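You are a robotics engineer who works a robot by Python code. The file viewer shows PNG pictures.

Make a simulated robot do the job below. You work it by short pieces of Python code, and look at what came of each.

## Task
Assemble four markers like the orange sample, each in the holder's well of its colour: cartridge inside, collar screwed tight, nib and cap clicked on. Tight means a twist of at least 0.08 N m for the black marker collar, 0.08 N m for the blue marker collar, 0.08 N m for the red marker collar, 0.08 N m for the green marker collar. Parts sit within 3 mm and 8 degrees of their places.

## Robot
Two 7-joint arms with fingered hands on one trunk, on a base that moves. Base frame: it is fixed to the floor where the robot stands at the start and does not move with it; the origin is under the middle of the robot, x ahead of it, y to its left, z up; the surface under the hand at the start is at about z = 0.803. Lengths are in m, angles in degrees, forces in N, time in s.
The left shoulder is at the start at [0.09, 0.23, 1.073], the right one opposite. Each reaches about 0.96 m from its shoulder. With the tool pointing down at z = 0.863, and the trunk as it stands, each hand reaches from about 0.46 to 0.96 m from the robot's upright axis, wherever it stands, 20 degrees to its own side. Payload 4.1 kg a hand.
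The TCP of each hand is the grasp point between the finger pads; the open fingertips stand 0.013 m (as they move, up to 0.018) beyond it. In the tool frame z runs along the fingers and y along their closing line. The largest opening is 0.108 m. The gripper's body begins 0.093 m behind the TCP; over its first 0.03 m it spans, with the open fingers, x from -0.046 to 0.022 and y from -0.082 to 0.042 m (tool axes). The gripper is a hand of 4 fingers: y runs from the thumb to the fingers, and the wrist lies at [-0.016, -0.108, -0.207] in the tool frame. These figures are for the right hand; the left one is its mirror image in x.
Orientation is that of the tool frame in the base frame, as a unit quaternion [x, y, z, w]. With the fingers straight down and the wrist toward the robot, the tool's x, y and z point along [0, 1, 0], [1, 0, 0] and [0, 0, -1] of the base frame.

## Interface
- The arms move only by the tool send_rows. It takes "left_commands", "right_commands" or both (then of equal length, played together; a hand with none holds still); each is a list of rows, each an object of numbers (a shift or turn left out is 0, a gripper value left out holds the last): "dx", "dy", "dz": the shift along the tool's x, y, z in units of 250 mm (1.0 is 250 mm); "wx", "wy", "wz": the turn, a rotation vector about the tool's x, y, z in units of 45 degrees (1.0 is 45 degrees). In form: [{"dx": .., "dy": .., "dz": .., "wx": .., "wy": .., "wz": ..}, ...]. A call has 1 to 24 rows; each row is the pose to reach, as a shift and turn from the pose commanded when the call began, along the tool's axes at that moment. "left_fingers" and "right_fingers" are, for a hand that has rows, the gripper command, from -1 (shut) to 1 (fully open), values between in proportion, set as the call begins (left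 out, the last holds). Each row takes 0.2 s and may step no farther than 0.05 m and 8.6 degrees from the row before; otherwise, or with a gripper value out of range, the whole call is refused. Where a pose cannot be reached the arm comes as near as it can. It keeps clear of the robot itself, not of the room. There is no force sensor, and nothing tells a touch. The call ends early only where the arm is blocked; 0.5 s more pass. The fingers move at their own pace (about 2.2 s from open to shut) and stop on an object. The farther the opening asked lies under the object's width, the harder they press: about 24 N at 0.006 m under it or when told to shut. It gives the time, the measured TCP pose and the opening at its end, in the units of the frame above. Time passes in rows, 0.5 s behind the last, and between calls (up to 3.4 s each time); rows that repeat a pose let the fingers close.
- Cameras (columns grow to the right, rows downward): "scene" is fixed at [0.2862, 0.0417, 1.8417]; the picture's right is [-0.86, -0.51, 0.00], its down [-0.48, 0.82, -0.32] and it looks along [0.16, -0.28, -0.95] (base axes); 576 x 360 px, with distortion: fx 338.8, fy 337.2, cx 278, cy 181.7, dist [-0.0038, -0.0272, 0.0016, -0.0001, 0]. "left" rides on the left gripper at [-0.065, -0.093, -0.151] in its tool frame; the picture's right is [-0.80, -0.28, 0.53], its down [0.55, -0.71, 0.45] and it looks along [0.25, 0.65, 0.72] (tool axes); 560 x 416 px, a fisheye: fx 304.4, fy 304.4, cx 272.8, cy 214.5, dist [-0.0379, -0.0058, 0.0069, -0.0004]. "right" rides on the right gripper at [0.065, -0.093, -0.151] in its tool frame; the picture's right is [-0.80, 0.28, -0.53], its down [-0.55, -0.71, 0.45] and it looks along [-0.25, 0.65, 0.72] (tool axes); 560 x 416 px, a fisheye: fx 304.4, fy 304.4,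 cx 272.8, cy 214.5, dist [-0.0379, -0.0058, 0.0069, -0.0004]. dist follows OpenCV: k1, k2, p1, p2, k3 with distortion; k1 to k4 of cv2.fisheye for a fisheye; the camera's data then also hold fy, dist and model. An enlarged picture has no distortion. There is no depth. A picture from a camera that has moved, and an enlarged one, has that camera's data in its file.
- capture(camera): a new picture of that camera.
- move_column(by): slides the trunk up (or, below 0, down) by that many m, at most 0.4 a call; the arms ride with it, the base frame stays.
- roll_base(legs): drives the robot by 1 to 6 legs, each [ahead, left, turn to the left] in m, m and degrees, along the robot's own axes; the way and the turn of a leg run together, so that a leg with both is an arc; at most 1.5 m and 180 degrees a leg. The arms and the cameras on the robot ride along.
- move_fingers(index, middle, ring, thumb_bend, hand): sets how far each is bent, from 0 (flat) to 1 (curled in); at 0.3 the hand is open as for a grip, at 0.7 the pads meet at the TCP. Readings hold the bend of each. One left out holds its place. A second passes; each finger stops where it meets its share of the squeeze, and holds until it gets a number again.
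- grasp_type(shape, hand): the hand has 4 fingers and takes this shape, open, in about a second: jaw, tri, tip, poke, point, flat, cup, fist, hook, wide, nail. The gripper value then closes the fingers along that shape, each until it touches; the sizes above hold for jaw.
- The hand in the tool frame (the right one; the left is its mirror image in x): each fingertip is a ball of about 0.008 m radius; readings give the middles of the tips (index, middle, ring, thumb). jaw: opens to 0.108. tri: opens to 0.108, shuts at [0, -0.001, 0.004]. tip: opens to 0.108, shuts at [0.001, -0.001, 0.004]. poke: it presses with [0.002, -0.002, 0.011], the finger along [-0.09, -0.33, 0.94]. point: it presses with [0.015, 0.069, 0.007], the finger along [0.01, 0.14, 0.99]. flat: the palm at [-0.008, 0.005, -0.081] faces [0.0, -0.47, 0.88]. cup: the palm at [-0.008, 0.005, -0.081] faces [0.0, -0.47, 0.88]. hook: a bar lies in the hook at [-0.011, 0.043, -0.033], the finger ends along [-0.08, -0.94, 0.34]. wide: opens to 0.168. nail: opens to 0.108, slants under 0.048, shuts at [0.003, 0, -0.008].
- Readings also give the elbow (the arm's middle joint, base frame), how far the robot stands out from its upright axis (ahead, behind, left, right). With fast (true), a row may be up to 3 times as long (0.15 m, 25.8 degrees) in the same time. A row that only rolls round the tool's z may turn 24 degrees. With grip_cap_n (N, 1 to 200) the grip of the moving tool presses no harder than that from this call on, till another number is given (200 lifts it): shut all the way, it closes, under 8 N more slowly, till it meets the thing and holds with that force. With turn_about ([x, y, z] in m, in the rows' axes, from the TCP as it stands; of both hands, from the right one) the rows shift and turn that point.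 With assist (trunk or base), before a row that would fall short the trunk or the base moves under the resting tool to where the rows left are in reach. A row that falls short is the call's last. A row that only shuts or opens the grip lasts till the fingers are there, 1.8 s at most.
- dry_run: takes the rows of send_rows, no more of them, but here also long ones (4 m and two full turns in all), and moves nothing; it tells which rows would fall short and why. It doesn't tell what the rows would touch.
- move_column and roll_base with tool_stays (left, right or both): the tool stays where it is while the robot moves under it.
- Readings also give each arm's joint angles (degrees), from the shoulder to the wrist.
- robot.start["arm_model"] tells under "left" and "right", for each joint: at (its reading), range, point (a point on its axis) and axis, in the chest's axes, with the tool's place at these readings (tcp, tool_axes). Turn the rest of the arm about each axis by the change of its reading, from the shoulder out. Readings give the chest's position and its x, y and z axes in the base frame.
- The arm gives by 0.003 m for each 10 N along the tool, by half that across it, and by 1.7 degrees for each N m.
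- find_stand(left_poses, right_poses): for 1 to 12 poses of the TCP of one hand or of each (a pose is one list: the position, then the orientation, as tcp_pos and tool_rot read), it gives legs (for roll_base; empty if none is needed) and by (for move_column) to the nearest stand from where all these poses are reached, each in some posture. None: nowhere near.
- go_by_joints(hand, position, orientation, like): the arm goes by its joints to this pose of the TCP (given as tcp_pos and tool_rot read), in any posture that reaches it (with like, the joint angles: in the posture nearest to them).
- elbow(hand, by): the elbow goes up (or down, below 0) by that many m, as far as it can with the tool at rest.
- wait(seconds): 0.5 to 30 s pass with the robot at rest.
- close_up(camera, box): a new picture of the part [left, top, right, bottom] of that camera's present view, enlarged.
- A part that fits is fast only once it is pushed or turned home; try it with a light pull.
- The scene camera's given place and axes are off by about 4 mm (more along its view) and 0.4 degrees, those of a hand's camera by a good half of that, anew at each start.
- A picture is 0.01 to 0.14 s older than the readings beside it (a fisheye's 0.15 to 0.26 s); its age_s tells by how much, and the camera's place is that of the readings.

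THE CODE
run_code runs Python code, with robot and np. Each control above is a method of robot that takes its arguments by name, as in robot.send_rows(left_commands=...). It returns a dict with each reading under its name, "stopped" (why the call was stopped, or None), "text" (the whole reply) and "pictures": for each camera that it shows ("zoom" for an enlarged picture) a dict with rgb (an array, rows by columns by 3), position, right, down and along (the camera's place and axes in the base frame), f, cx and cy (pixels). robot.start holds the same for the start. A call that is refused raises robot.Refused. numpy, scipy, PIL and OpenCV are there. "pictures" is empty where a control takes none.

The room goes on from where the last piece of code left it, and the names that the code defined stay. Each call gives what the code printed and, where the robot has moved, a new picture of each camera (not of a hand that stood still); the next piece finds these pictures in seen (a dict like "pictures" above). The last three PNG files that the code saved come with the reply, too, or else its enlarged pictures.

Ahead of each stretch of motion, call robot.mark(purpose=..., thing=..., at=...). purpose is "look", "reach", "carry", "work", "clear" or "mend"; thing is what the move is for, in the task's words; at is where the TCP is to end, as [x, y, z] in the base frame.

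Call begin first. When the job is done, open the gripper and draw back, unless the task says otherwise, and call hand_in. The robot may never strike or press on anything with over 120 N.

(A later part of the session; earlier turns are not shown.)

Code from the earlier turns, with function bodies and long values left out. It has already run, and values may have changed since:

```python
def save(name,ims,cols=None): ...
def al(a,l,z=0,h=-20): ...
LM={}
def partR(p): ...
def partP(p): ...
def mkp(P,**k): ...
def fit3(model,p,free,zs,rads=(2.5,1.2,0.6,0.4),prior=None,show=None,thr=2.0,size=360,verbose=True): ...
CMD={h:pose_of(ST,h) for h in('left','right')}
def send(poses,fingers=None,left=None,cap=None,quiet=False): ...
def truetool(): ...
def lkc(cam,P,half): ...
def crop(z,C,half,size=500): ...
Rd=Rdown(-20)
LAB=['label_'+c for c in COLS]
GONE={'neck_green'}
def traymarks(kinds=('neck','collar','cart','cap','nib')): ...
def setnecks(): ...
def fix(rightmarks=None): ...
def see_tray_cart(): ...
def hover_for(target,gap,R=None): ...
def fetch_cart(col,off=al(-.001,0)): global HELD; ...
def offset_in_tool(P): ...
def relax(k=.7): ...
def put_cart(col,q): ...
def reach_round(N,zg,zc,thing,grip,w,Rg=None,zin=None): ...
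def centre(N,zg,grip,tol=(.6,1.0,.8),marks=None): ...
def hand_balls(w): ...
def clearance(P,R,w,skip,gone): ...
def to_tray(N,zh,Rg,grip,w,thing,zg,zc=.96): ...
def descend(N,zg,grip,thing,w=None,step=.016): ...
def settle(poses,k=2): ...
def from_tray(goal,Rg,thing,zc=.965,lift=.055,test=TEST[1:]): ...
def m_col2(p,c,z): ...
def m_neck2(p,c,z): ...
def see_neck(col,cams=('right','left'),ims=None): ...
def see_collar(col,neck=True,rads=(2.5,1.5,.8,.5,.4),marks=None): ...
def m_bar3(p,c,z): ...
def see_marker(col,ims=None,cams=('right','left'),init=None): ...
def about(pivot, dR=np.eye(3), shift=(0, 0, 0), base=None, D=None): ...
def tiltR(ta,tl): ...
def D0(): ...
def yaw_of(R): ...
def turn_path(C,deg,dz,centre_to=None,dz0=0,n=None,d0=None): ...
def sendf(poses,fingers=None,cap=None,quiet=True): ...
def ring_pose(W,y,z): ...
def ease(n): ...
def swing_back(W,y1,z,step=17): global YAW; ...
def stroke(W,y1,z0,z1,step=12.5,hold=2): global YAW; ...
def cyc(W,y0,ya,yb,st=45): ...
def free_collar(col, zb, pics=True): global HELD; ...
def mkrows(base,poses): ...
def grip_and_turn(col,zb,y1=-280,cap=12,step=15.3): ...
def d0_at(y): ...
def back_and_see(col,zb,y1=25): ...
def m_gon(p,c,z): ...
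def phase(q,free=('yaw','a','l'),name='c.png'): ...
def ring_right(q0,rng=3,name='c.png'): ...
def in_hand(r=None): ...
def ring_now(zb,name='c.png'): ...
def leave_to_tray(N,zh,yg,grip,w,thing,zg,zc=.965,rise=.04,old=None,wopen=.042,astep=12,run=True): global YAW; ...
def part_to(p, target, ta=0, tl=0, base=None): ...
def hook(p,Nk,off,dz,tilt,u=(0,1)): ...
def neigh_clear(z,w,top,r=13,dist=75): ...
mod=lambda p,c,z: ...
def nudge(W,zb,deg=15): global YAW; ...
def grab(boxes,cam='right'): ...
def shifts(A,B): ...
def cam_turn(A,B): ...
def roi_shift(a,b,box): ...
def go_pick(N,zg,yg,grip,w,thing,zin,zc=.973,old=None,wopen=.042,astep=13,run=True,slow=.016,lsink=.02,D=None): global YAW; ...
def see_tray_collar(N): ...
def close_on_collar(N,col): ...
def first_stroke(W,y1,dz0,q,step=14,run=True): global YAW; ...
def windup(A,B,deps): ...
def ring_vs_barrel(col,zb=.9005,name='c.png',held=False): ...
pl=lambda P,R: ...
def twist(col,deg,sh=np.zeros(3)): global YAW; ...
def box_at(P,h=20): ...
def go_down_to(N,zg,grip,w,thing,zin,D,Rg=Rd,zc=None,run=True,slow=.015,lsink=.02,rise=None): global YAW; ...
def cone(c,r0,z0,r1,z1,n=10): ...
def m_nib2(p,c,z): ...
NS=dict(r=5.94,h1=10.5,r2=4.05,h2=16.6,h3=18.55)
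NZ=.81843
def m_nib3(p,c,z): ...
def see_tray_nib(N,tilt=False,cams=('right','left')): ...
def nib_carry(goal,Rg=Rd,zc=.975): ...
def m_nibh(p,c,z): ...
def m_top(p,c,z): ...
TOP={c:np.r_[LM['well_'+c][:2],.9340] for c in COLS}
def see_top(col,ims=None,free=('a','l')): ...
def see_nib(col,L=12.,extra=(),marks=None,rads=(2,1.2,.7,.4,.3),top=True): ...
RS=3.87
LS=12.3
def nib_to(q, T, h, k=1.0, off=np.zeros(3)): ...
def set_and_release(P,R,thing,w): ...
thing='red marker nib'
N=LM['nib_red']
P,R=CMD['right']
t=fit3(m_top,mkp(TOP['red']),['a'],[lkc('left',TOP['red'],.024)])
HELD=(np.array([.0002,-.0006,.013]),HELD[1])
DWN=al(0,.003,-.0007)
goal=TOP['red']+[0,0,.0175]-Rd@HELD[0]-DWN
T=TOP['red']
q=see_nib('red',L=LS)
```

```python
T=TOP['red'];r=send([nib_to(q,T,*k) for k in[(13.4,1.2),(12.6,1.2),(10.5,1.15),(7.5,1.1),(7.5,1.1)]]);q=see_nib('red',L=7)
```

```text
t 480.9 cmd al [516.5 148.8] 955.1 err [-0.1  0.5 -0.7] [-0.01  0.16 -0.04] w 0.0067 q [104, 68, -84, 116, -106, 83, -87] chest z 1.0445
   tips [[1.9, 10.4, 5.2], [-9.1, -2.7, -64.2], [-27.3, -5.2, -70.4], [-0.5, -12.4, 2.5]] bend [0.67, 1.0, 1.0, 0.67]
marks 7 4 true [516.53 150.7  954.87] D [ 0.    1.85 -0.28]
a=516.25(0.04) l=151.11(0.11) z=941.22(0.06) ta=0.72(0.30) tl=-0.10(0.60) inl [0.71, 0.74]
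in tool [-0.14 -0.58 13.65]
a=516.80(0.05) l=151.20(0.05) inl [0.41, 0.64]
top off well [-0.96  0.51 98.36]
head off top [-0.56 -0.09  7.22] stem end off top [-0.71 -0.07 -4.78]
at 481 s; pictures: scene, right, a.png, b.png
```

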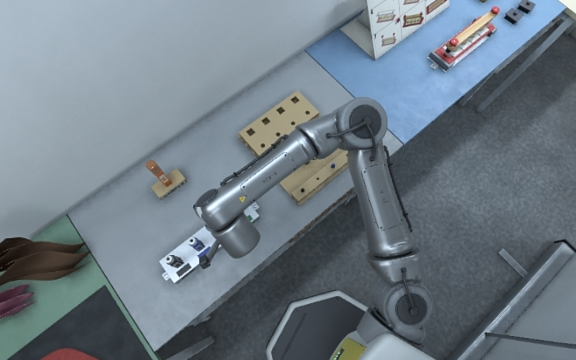

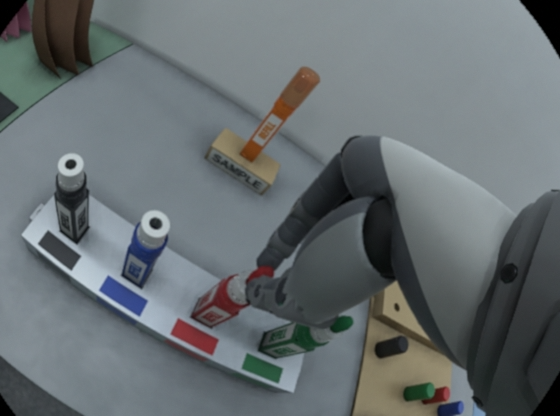

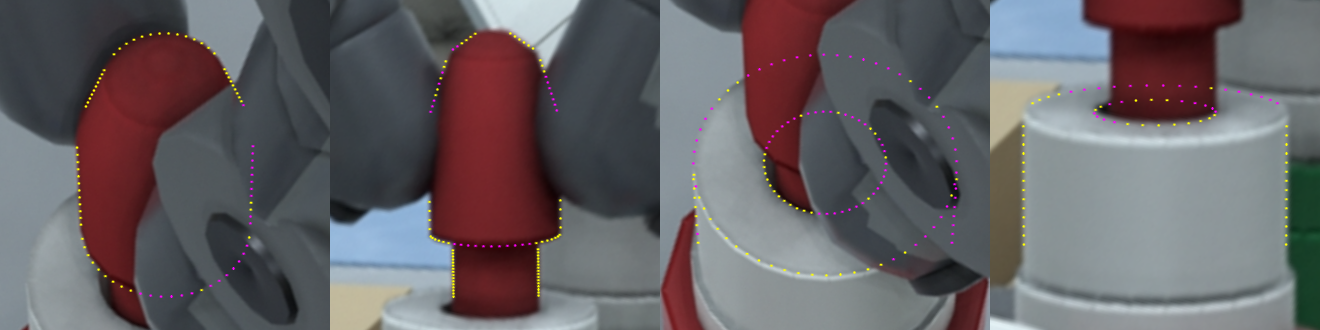

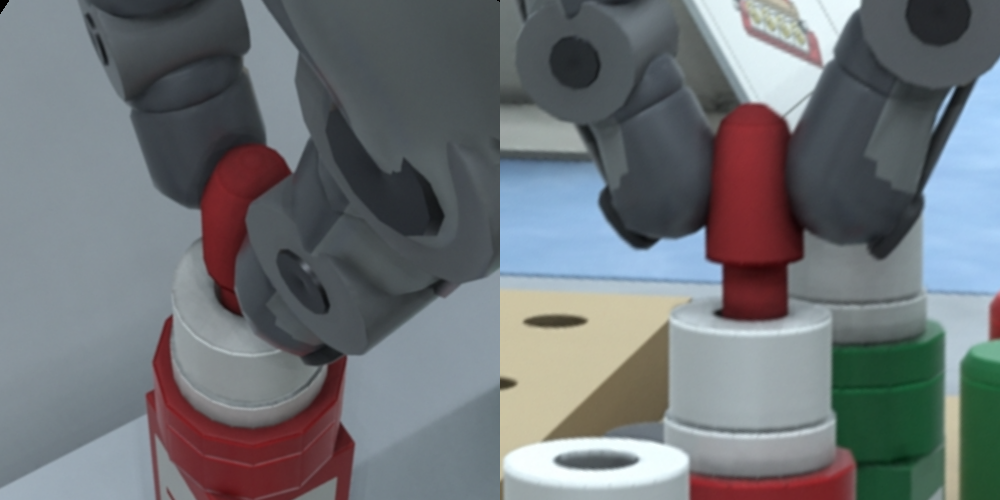

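```python
def press_and_try(col,q,T,over=4.5,cap=18,model=None):
    robot.mark(purpose="work",thing=thing,at=[T[0],T[1],T[2]+.013]);h0=(partP(q)-T)[2]*1000
    P,R=nib_to(q,T,0,.9);ps=[nib_to(q,T,*k) for k in[(h0-1.5,.4),(h0-4,.8),(0,.9),(-over*.6,.9),(-over,.9),(-over,.9)]]
    r=send(ps,-1,cap=cap);Pt,Rt=fix(LAB+traymarks(('cap',)));C=T+[0,0,.008];im=[crop(lkc(c,C,.04),C,.03,400) for c in('right','left')]
    zs=[lkc('left',T+[0,0,.004],.024)];a=fit3(m_nibh,mkp(T,**NS,rs=RS,L=0),['a','z'],zs,rads=(2,1,.5,.3));b=fit3(m_top,mkp(T),['a','z'],zs,rads=(2,1,.5,.3))
    r=send([(P+[0,0,d/1000],R) for d in(-1,2,4,4)],-1,cap=10);Pt,Rt=fix(LAB+traymarks(('cap',)))
    T2=T+[0,0,.003];zs=[lkc('left',T2+[0,0,.004],.024)];a=fit3(m_nibh,mkp(T2,**NS,rs=RS,L=0),['a','z'],zs,rads=(2,1,.5,.3));b=fit3(m_top,mkp(T2),['a','z'],zs,rads=(2,1,.5,.3))
    save('b.png',im+[crop(lkc(c,C,.04),C,.03,400) for c in('right','left')]);return P,R
PH=press_and_try('red',q,T)
```

```text
t 482.2 cmd al [517.5 149. ] 943.4 err [-1.   1.   4.1] [ 0.03 -0.28 -0.06] w 0.0049 q [103, 67, -84, 117, -108, 83, -86] chest z 1.0443
   tips [[1.9, 10.4, 5.2], [-9.1, -2.7, -64.2], [-27.3, -5.2, -70.4], [0.6, -12.1, 2.6]] bend [0.67, 1.0, 1.0, 0.67]
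marks 6 4 true [517.92 151.26 946.85] D [0.38 2.29 3.42]
a=518.12(0.06) z=934.18(0.05) inl [0.78]
a=517.97(0.06) z=933.82(0.08) inl [0.5]
t 483.5 cmd al [517.5 149. ] 951.9 err [-1.2  1.  -1.2] [ 0.15 -0.05 -0.06] w 0.0057 q [105, 68, -85, 117, -107, 83, -86] chest z 1.0428
   tips [[1.9, 10.4, 5.2], [-9.1, -2.7, -64.2], [-27.3, -5.2, -70.4], [-0.2, -13.7, 2.6]] bend [0.67, 1.0, 1.0, 0.66]
marks 6 4 true [517.4  151.2  951.22] D [-0.14  2.22 -0.71]
a=517.54(0.06) z=937.39(0.05) inl [0.72]
a=517.54(0.07) z=936.98(0.07) inl [0.71]
at 483 s; pictures: scene, right, b.png
```

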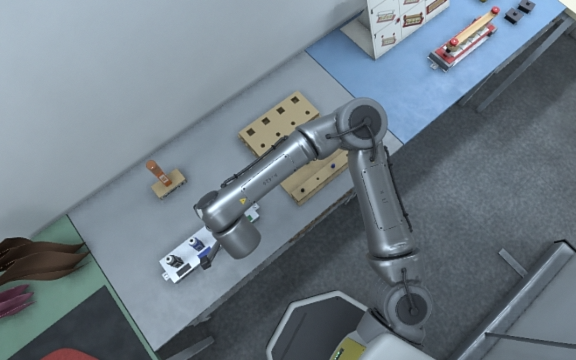

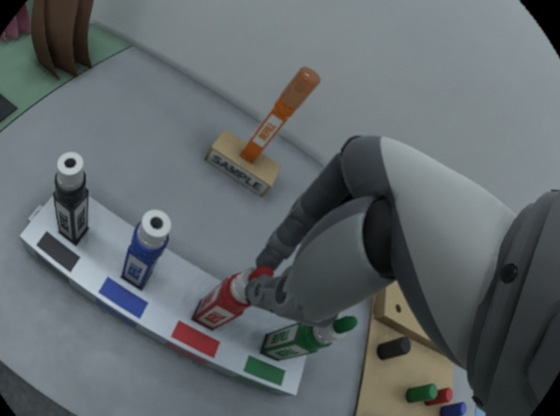

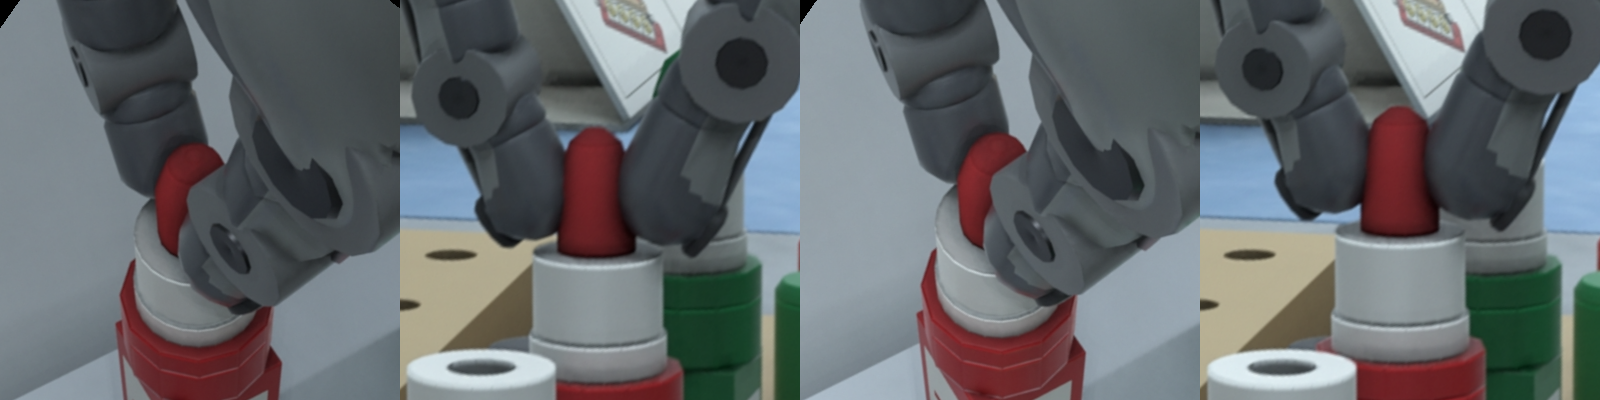

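```python
set_and_release(PH[0]+[0,0,.0002],PH[1],thing,.024)
col='blue';thing='blue marker nib';N=LM['nib_blue'];NG=np.array([.0001,-.0006,0])
r=go_down_to(N,NZ+.0132,NG,.024,thing,.862,al(.0002,.0027,-.0013),zc=.975,lsink=.04)
q=see_tray_nib(N)
```

```text
t 489.9 cmd al [ 458.  -256.7] 832.9 err [ 1.9  1.7 -1.8] [ 0.1  -0.35 -0.11] w 0.0265 q [91, 131, -109, 124, -108, 41, -138] chest z 1.0454
   tips [[0.5, 20.6, 3.7], [-9.9, -4.8, -51.1], [-27.5, -8.3, -60.2], [-1.2, -20.8, 3.2]] bend [0.6, 0.93, 0.95, 0.6]
marks 4 4 true [ 460.52 -254.73  830.77] D [ 2.51  1.93 -2.16]
a=457.89(0.05) l=-253.99(0.06) inl [1.0, 0.75]
in tool [ 0.68 -2.67 12.33]
at 490 s; pictures: scene, right, a.png
```

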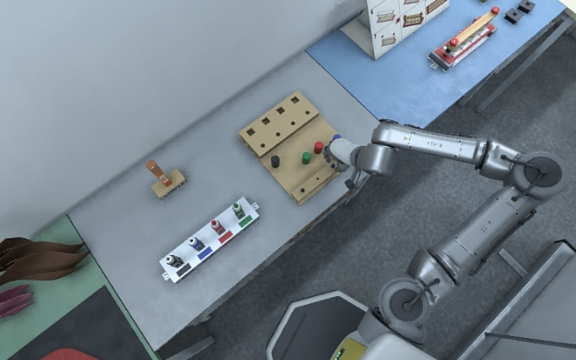

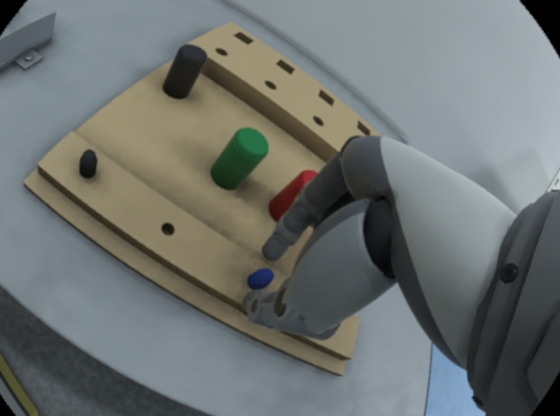

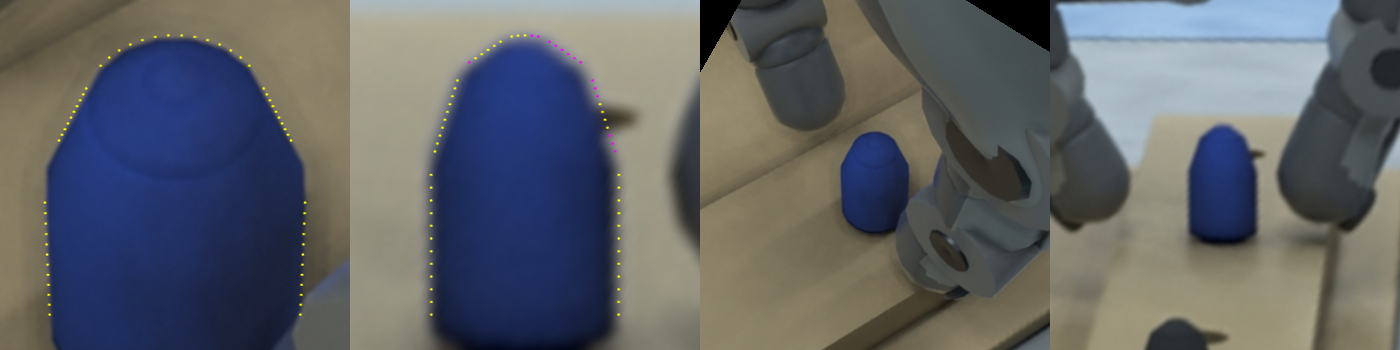

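```python
def centre_and_close(N,col):
    P,R=CMD['right'];e=HELD[0]-np.r_[NG[:2],.0131];print(np.round(e*1000,2))
    if np.abs(e).max()>.0005 or abs(e[0])>.0004:
        r=send([(P+R@e*1.15,R)]*2,quiet=True);q=see_tray_nib(N);e=HELD[0]-np.r_[NG[:2],.0131]
    if abs(e[0])>.0006 or abs(e[1])>.0013 or abs(e[2])>.0008: print('still off',e*1000);return None
    r=send([CMD['right']],-1,cap=10);GONE.add('nib_'+col);return see_tray_nib(N,tilt=True)
q=centre_and_close(N,'blue')
```

```text
[ 0.58 -2.07 -0.77]
marks 4 4 true [ 458.88 -253.04  831.03] D [ 3.25  2.95 -2.78]
a=457.94(0.05) l=-254.11(0.07) inl [0.41, 0.62]
in tool [-1.13 -0.98 12.59]
still off [-1.2334 -0.3812 -0.5083]
at 490 s; pictures: scene, a.png
```

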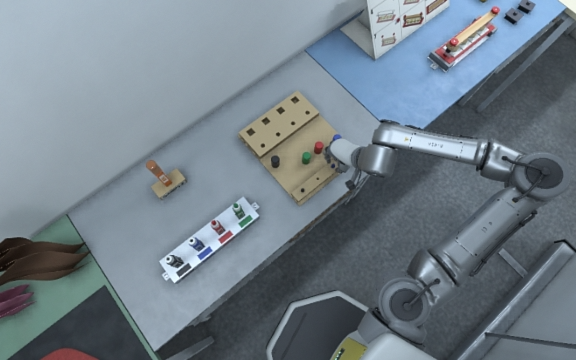

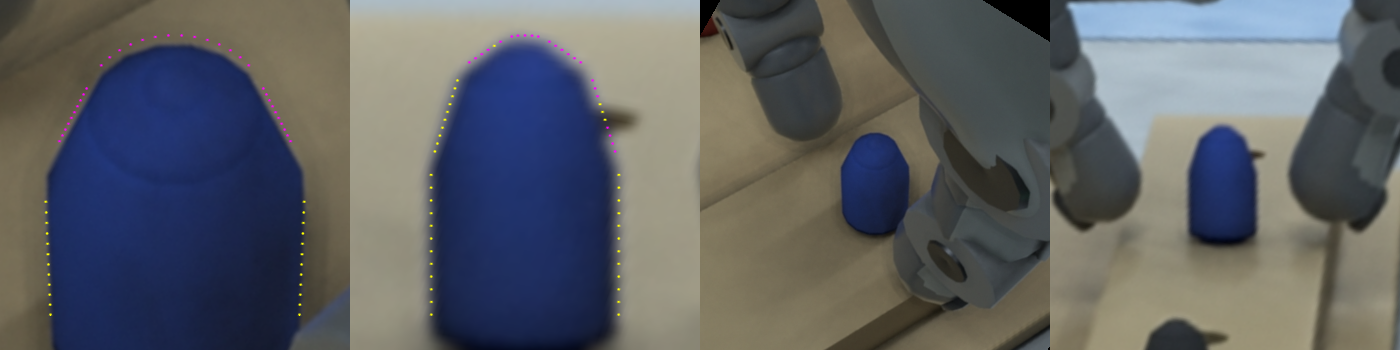

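```python
def nib_ray(N):
    z=lkc('right',N+[0,0,.009],.02);Pt,Rt=truetool();out=[]
    for dz in(-.001,0,.001):
        g=fit3(m_nib3,mkp(np.r_[N[:2],NZ+dz],**NS),['a','l'],[z],rads=(1.5,.8,.5,.3),verbose=False);out.append(Rt.T@(partP(g)-Pt)*1000);print(np.round(out[-1],2),g['inl'])
    return out
o=nib_ray(N)
C=N+[0,0,.008];save('b.png',crop(lkc('left',C,.03),C,.025,800))
```

```text
[-1.28 -0.82 13.59] [1.0]
[-0.82 -1.47 12.59] [1.0]
[-0.36 -2.13 11.59] [1.0]
at 490 s; pictures: b.png
```

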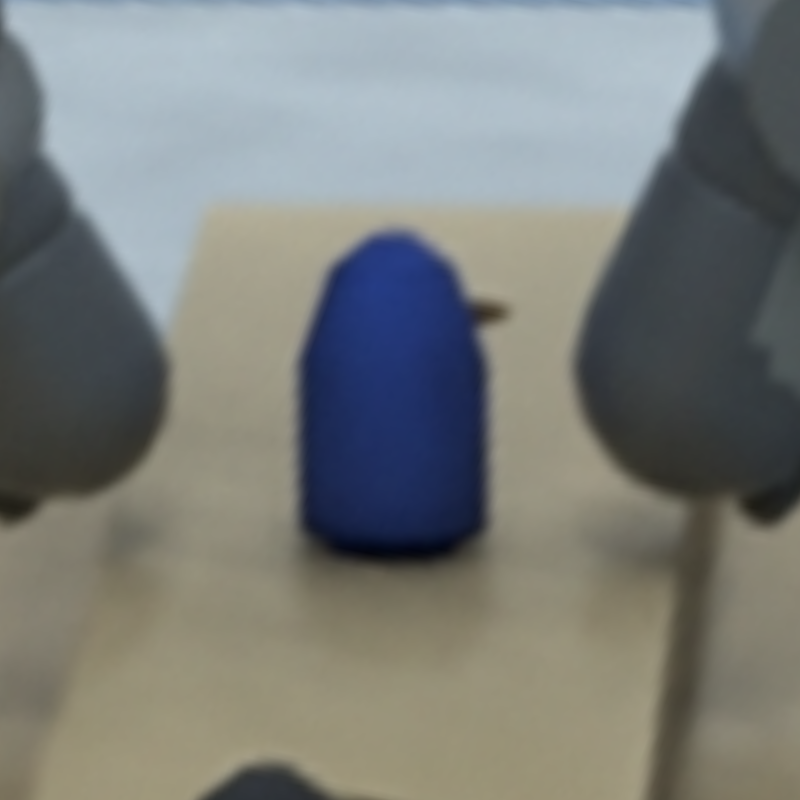

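```python
P,R=CMD['right'];r=send([(P+R@np.array([-.0007,-.0008,0]),R)]*2,quiet=True)
r=send([CMD['right']],-1,cap=10);GONE.add('nib_blue');q=see_tray_nib(N,tilt=True)
```

```text
t 492.7 cmd al [ 454.8 -256.7] 833.8 err [ 0.4  1.3 -2. ] [ 0.1  -0.35 -0.11] w 0.0081 q [90, 132, -108, 125, -108, 41, -138] chest z 1.0454
   tips [[2.4, 11.6, 4.0], [-8.9, -3.7, -55.7], [-27.4, -6.6, -64.5], [-0.4, -11.5, 3.9]] bend [0.67, 0.96, 0.98, 0.67]
marks 3 4 true [ 456.71 -253.72  832.19] D [ 1.87  2.96 -1.62]
a=457.32(0.10) l=-253.67(0.14) ta=-5.26(0.50) tl=1.07(0.69) inl [0.78, 0.84]
in tool [-0.02  0.59 13.76]
at 493 s; pictures: scene, right, a.png
```

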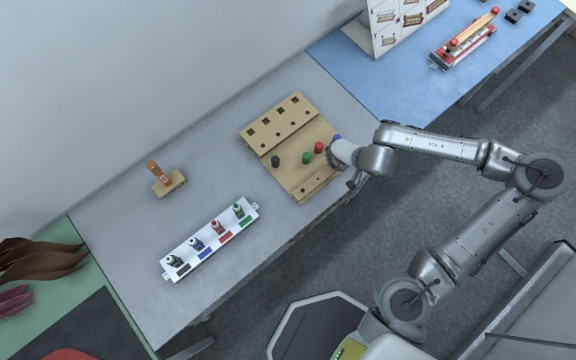

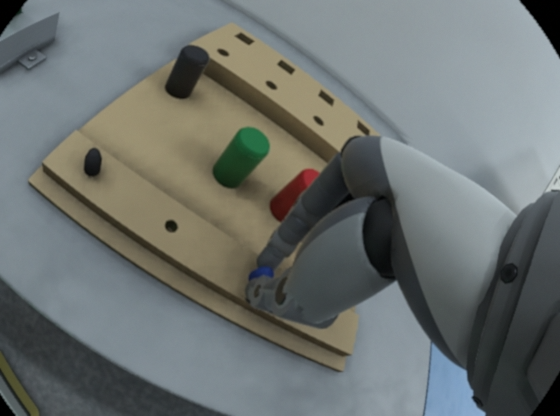

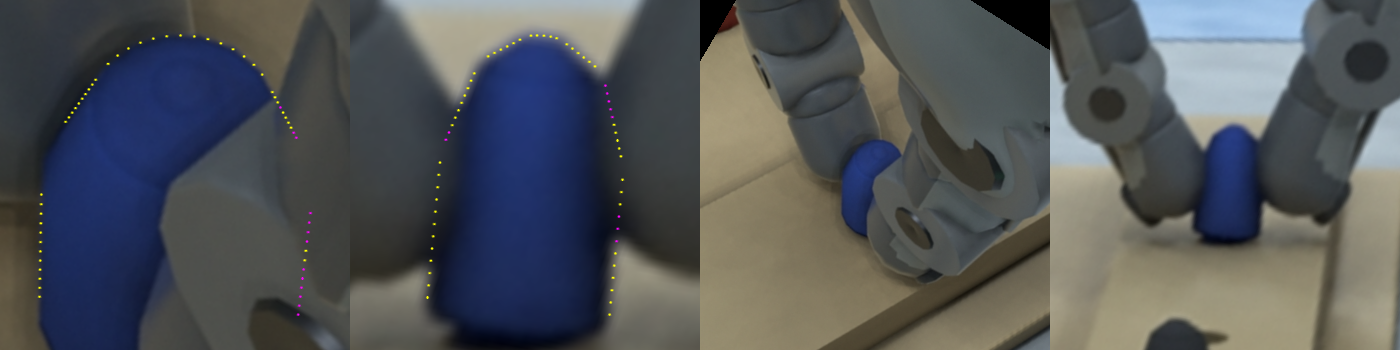

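```python
t=fit3(m_top,mkp(TOP['blue']),['a'],[lkc('left',TOP['blue'],.024)]);TOP['blue']=partP(t)
DWN=al(.0005,.0026,-.0005);Rg=tiltR(4.5,-1)@Rd
goal=TOP['blue']+[0,0,.0165]-Rg@(HELD[0]-[0,0,.0005])-DWN
r=nib_carry(goal,Rg,zc=.992);q=see_nib('blue',L=LS)
```

```text
a=518.19(0.06) inl [0.57]
t 497.3 cmd al [518.1 222.9] 964.3 err [1.2 2.1 0.3] [-0.14 -0.43  0.02] w 0.0056 q [106, 56, -83, 103, -100, 85, -90] chest z 1.0437
   tips [[1.2, 10.3, 4.8], [-9.6, -3.5, -62.6], [-27.6, -3.6, -71.1], [-1.2, -13.0, 3.5]] bend [0.67, 1.0, 1.0, 0.67]
marks 6 4 true [519.95 227.33 963.38] D [ 1.81  4.43 -0.88]
a=519.06(0.04) l=227.49(0.06) z=948.99(0.06) ta=-0.63(0.24) tl=-0.41(0.36) inl [0.6, 0.77]
in tool [-0.11  0.16 14.42]
a=517.88(0.04) l=226.08(0.06) inl [0.48, 0.93]
top off well [ 0.17  0.37 98.36]
head off top [ 1.18  1.41 14.99] stem end off top [1.31 1.5  2.99]
at 497 s; pictures: scene, right, a.png, b.png
```

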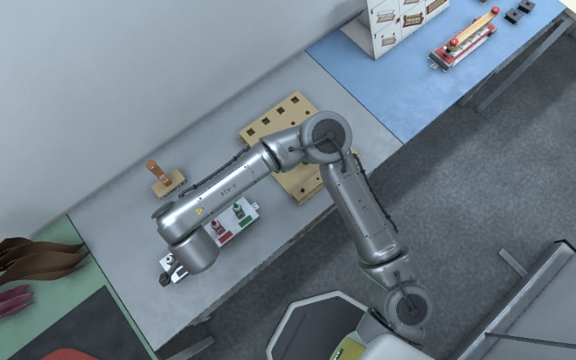

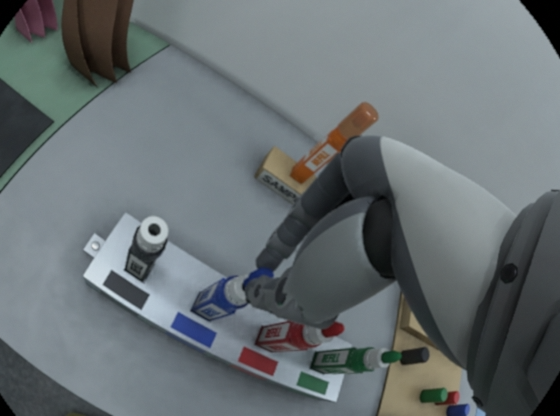

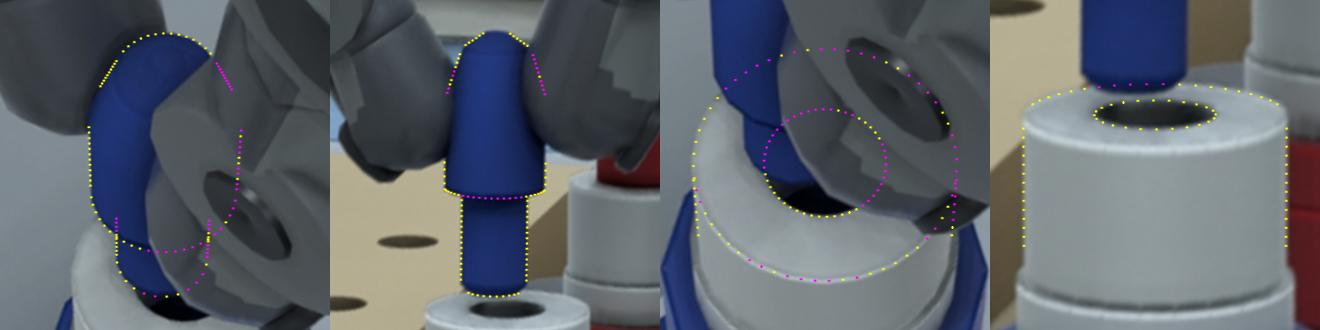

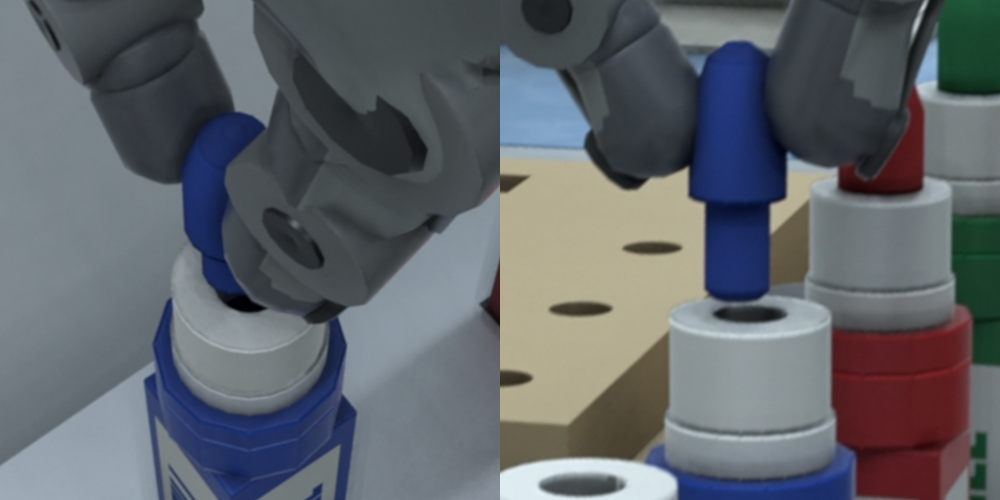

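```python
def nib_enter(col,q):
    for k in range(3):
        T=TOP[col];tip=partP(q)-partR(q)[:,2]*.012-T;e=np.linalg.norm(tip[:2])*1000
        if e<1.15 and tip[2]<.0025: break
        send([nib_to(q,T,*k) for k in[(max(13.5,(partP(q)-T)[2]*1000-1.5),.8),(13.4,1),(13.4,1)]],quiet=True);q=see_nib(col,L=LS)
    else: return q,None
    T=TOP[col].copy();send([nib_to(q,T,*k) for k in[(13.2,1.1),(12.5,1.1),(10.5,1.1),(7.5,1.05),(7.5,1.05)]]);return see_nib(col,L=7),T
q,T=nib_enter('blue',q)
```

```text
marks 6 4 true [518.69 224.83 961.49] D [ 1.57  3.24 -1.18]
a=517.70(0.04) l=224.85(0.06) z=947.09(0.08) ta=-0.19(0.25) tl=0.22(0.38) inl [0.59, 0.69]
in tool [-0.18  0.24 14.43]
a=517.85(0.04) l=226.13(0.06) inl [0.53, 0.9]
top off well [ 0.13  0.41 98.36]
head off top [-0.15 -1.27 13.09] stem end off top [-0.11 -1.32  1.1 ]
marks 6 4 true [518.13 225.68 962.8 ] D [ 0.8   2.88 -0.17]
a=516.92(0.04) l=225.76(0.07) z=948.48(0.06) ta=0.55(0.24) tl=0.10(0.40) inl [0.57, 0.73]
in tool [-0.12  0.12 14.37]
a=517.87(0.04) l=226.15(0.06) inl [0.59, 0.94]
top off well [ 0.15  0.44 98.36]
head off top [-0.95 -0.39 14.48] stem end off top [-1.06 -0.41  2.48]
t 499.8 cmd al [518.2 223.2] 956.0 err [0.9 0.9 0.2] [-0.12 -0.12  0.12] w 0.0056 q [105, 56, -84, 103, -101, 85, -90] chest z 1.0437
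   tips [[1.2, 10.3, 4.8], [-9.6, -3.5, -62.6], [-27.6, -3.6, -71.1], [-1.2, -13.0, 3.5]] bend [0.67, 1.0, 1.0, 0.67]
marks 7 4 true [519.12 225.44 957.07] D [0.94 2.25 1.07]
a=518.14(0.05) l=225.44(0.10) z=942.36(0.07) ta=0.29(0.32) tl=-0.05(0.66) inl [0.62, 0.72]
in tool [-0.21  0.22 14.74]
a=517.82(0.04) l=226.21(0.06) inl [0.46, 0.88]
top off well [ 0.1   0.5  98.36]
head off top [ 0.32 -0.78  8.36] stem end off top [ 0.26 -0.77 -3.64]
at 500 s; pictures: scene, right, a.png, b.png
```

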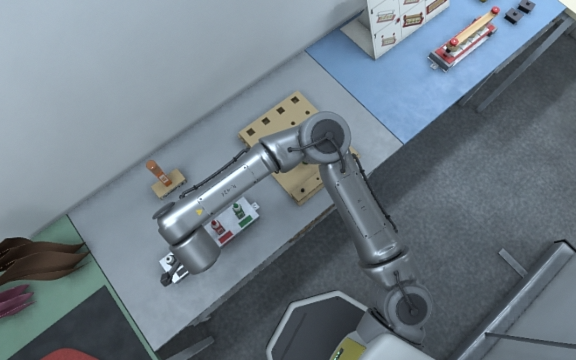

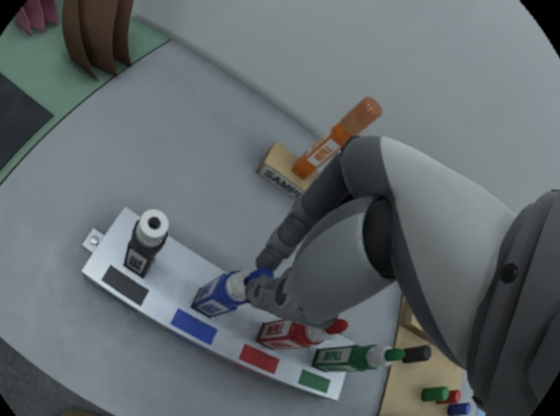

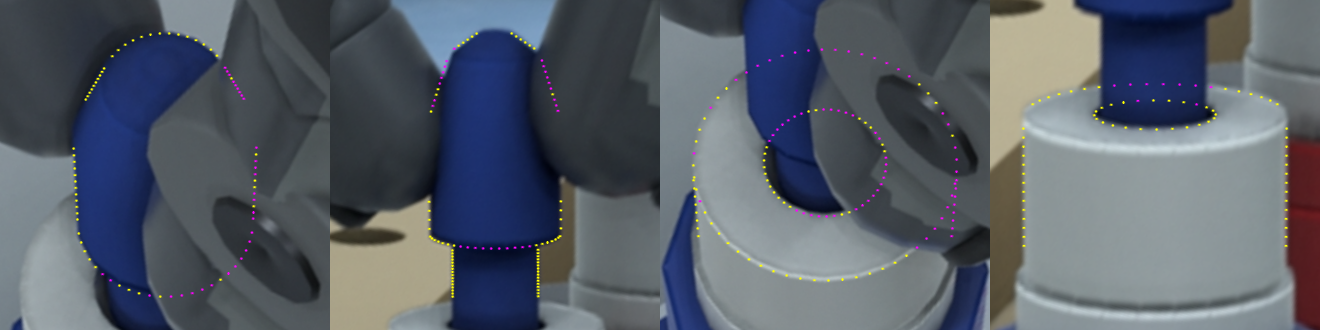

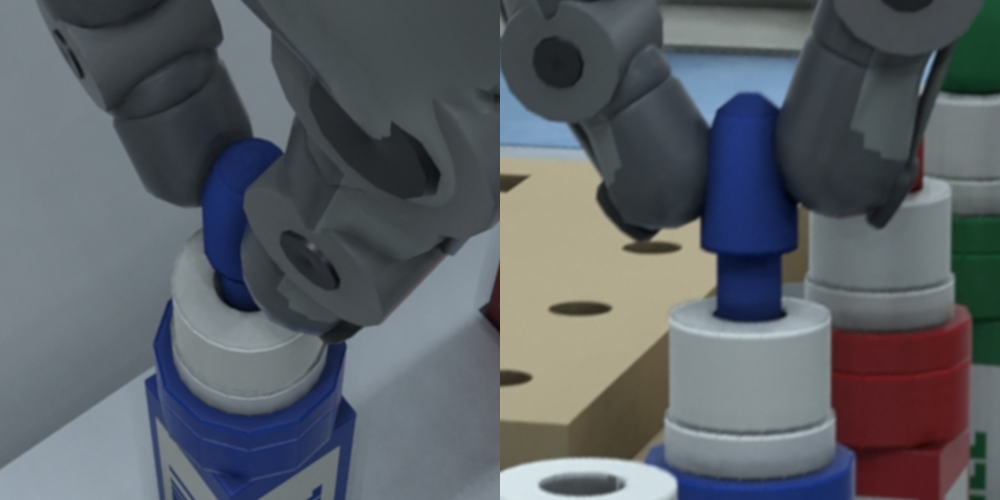

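```python
PH=press_and_try('blue',q,T,over=4.5)
```

```text
t 501.4 cmd al [517.9 223.8] 943.1 err [0.7 1.7 4.1] [0.08 0.02 0.12] w 0.0051 q [104, 55, -84, 103, -102, 84, -89] chest z 1.0446
   tips [[2.2, 8.8, 5.1], [-9.6, -3.5, -62.6], [-27.6, -3.6, -71.1], [0.6, -12.6, 2.6]] bend [0.67, 1.0, 1.0, 0.67]
marks 7 4 true [518.87 226.56 947.59] D [1.   2.71 4.44]
a=518.47(0.07) z=933.87(0.05) inl [0.8]
a=518.47(0.06) z=933.40(0.07) inl [0.64]
t 502.7 cmd al [517.9 223.8] 951.6 err [-0.6  0.5 -0.3] [0.01 0.11 0.12] w 0.0042 q [105, 55, -84, 103, -101, 85, -89] chest z 1.0446
   tips [[1.7, 8.9, 5.3], [-9.0, -2.7, -62.3], [-26.5, -5.1, -69.3], [1.0, -10.8, 2.6]] bend [0.67, 1.0, 1.0, 0.67]
marks 7 4 true [517.76 226.24 950.72] D [-0.1   2.39 -0.93]
a=515.85(0.10) z=937.37(0.06) inl [0.52]
a=516.19(0.05) z=936.77(0.10) inl [0.68]
at 503 s; pictures: scene, right, b.png
```

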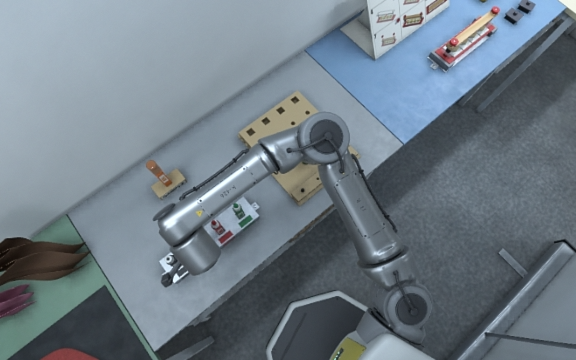

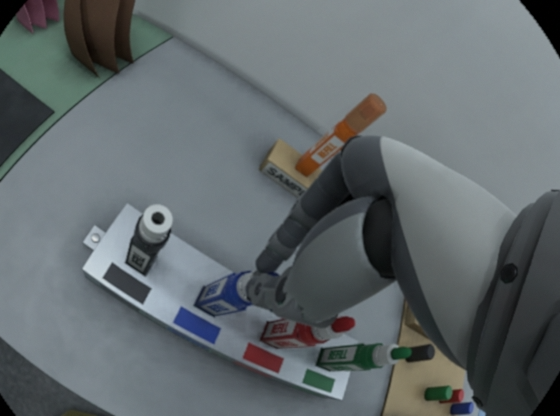

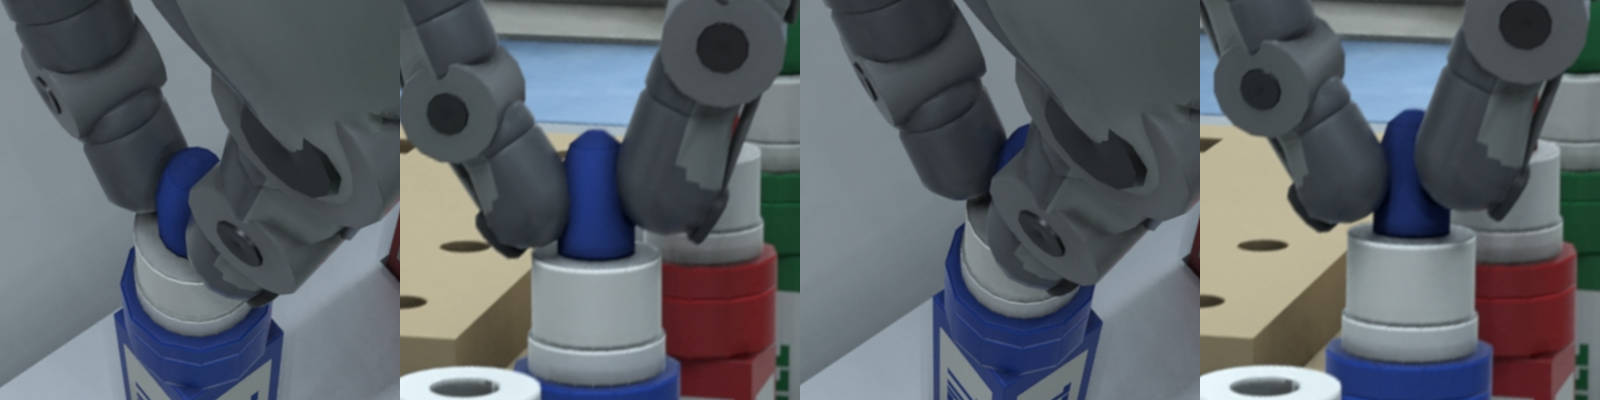

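```python
set_and_release(PH[0]+[0,0,.0005],PH[1],thing,.024)
col='black';thing='black marker nib';N=LM['nib_black']
r=go_down_to(N,NZ+.0130,NG,.024,thing,.862,al(.0008,.0026,-.001),zc=.977,lsink=.04)
q=see_tray_nib(N)
def check_nibs(cols):
    ims=[]
    for c in cols:
        T=np.r_[LM['well_'+c][:2],.934];zs=[lkc('left',T+[0,0,.004],.024)];print(c)
        a=fit3(m_nibh,mkp(T,**NS,rs=RS,L=0),['a','z','ta'],zs,rads=(2,1,.5,.3));b=fit3(m_top,mkp(T),['a','z'],zs,rads=(2,1,.5,.3));ims.append(crop(zs[0],T+[0,0,.003],.02,400))
    save('b.png',ims)
check_nibs(['green','red','blue'])
```

```text
t 508.4 cmd al [ 457.6 -126.6] 832.4 err [ 1.  -0.3 -0.6] [-0.08 -0.48  0.05] w 0.0251 q [83, 113, -92, 137, -121, 57, -104] chest z 1.0411
   tips [[-0.3, 20.2, 4.6], [-9.9, -3.8, -51.4], [-27.0, -8.1, -60.0], [-0.5, -19.7, 2.6]] bend [0.6, 0.93, 0.95, 0.61]
marks 2 4 true [ 459.37 -124.45  830.27] D [ 1.78  2.17 -2.16]
a=457.87(0.04) l=-123.95(0.07) inl [0.71, 1.0]
in tool [ 0.46 -1.57 11.83]
green
a=518.14(0.09) z=934.07(0.05) ta=0.28(0.53) inl [1.0]
a=518.17(0.06) z=933.73(0.08) inl [0.44]
red
a=517.65(0.10) z=933.99(0.05) ta=-0.07(0.53) inl [0.97]
a=517.66(0.06) z=933.62(0.08) inl [0.6]
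blue
a=518.60(0.12) z=933.97(0.05) ta=0.04(0.65) inl [0.97]
a=518.56(0.06) z=933.55(0.09) inl [0.53]
at 508 s; pictures: scene, right, a.png, b.png
```

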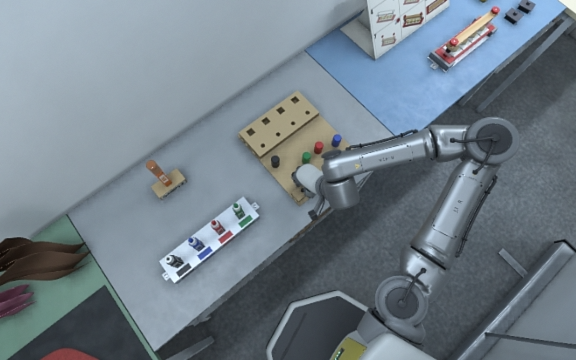

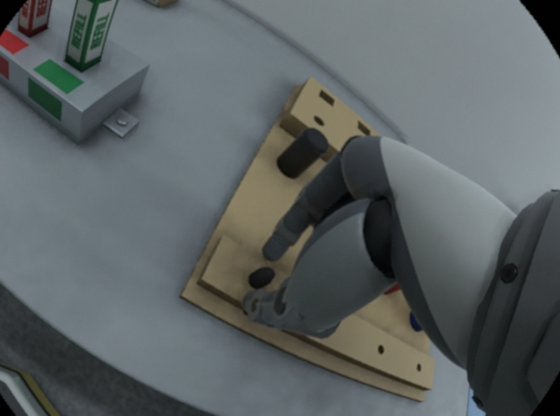

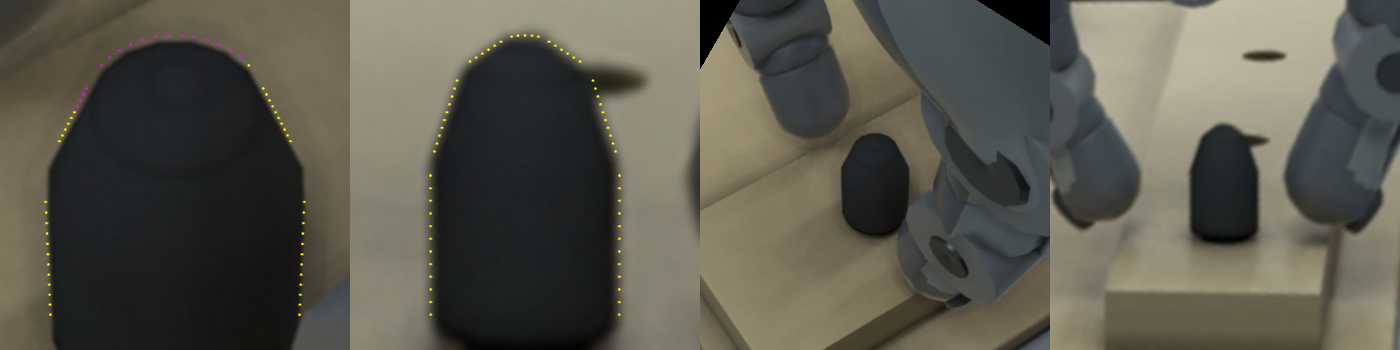

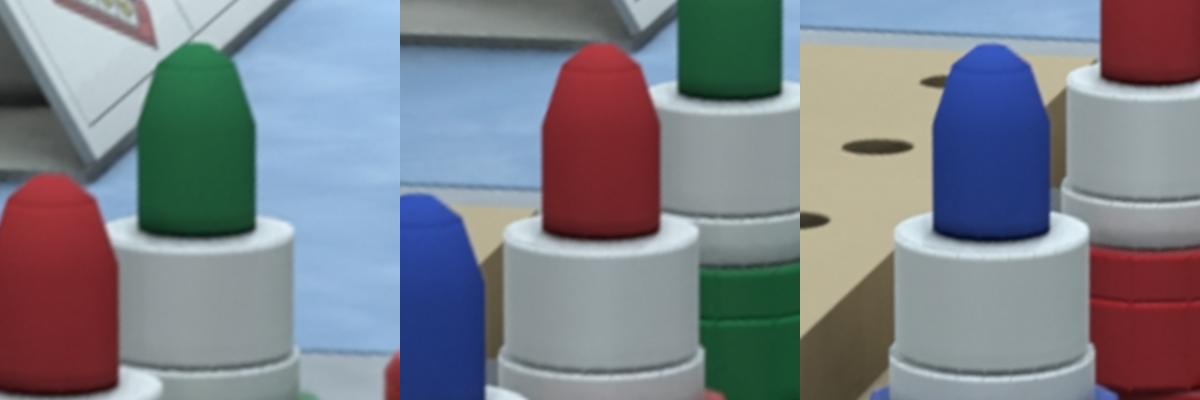

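```python
o=nib_ray(N)
P,R=CMD['right'];r=send([(P+R@np.array([.0002,-.0011,-.0006]),R)]*2,quiet=True);o=nib_ray(N) if fix(traymarks()) else None
assert abs(o[1][0]-.3)<.8
r=send([CMD['right']],-1,cap=10);GONE.add('nib_black');q=see_tray_nib(N,tilt=True)
```

```text
[ 0.18 -1.24 12.83] [1.0]
[ 0.63 -1.89 11.83] [1.0]
[ 1.09 -2.55 10.83] [1.0]
marks 2 4 true [ 458.   -123.72  831.34] D [ 1.51  2.71 -1.69]
[-0.59  0.13 13.9 ] [1.0]
[-0.13 -0.53 12.9 ] [1.0]
[ 0.33 -1.2  11.9 ] [1.0]
t 510.8 cmd al [ 456.5 -126.4] 833.0 err [ 0.4  0.7 -0.5] [-0.08 -0.48  0.05] w 0.0095 q [83, 113, -91, 137, -121, 57, -104] chest z 1.0411
   tips [[0.0, 11.1, 3.1], [-8.6, -3.4, -57.3], [-27.1, -7.8, -66.3], [1.0, -11.6, 2.0]] bend [0.67, 0.97, 0.99, 0.67]
marks 1 4 true [ 457.18 -123.62  831.56] D [ 0.69  2.8  -1.47]
a=458.24(0.11) l=-123.98(0.14) ta=0.78(0.61) tl=0.68(0.71) inl [0.78, 0.43]
in tool [-0.39  1.   13.13]
at 511 s; pictures: scene, right, a.png
```

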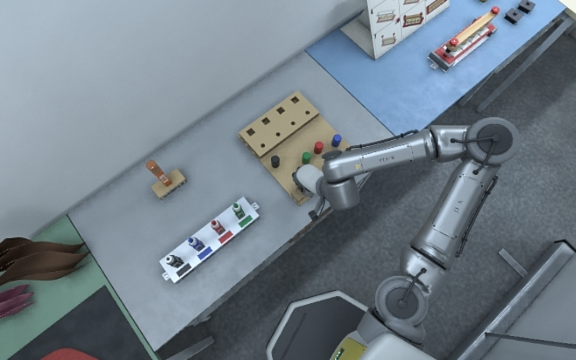

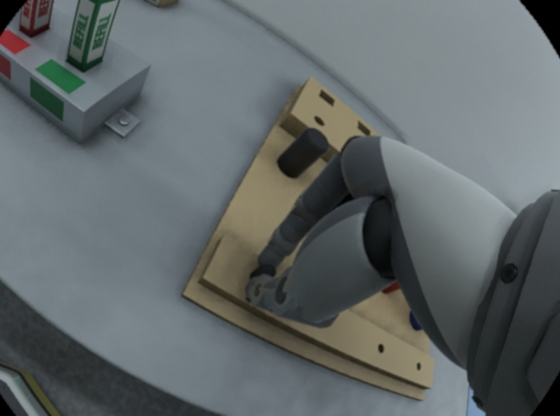

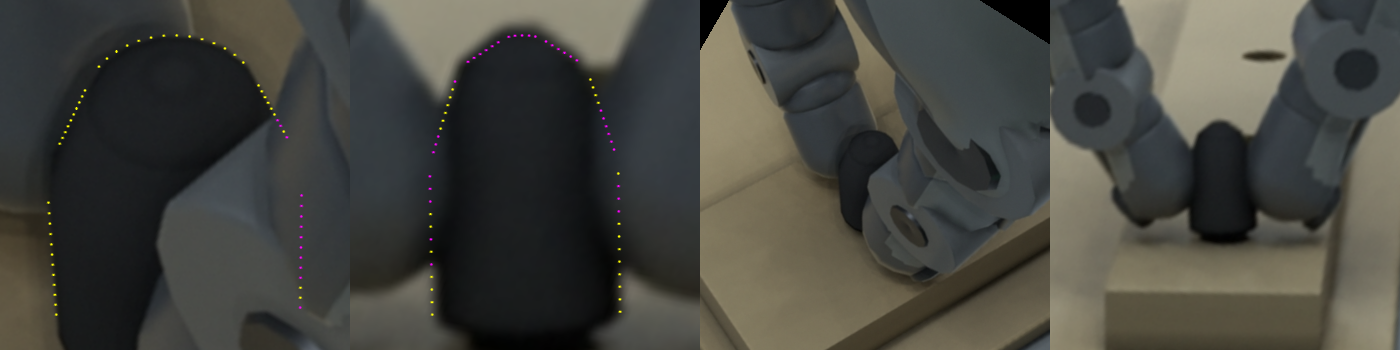

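```python
t=fit3(m_top,mkp(TOP['black']),['a'],[lkc('left',TOP['black'],.024)]);TOP['black']=partP(t)
HELD=(np.array([0,.0004,.0125]),HELD[1]);DWN=al(.0003,.0035,-.0007)
goal=TOP['black']+[0,0,.0165]-Rd@HELD[0]-DWN
r=nib_carry(goal,Rd,zc=.992);q=see_nib('black',L=LS)
```

```text
a=517.92(0.05) inl [0.85]
t 515.7 cmd al [517.2 297.2] 963.7 err [0.3 0.7 0.1] [-0.15 -0.38  0.05] w 0.0094 q [108, 44, -83, 96, -105, 88, -86] chest z 1.0429
   tips [[1.1, 11.5, 4.5], [-9.0, -2.7, -61.9], [-27.4, -5.1, -69.8], [1.0, -11.6, 2.0]] bend [0.66, 1.0, 1.0, 0.66]
marks 5 4 true [517.8  300.12 962.72] D [ 0.59  2.88 -0.98]
a=517.92(0.05) l=298.60(0.07) z=950.12(0.06) ta=5.42(0.28) tl=-1.02(0.39) inl [0.53, 0.79]
in tool [-1.54  0.07 12.61]
a=517.70(0.04) l=301.29(0.06) inl [0.54, 1.0]
top off well [ 0.04  0.55 98.36]
head off top [ 0.22 -2.69 16.12] stem end off top [-0.92 -2.47  4.17]
at 516 s; pictures: scene, right, a.png, b.png
```

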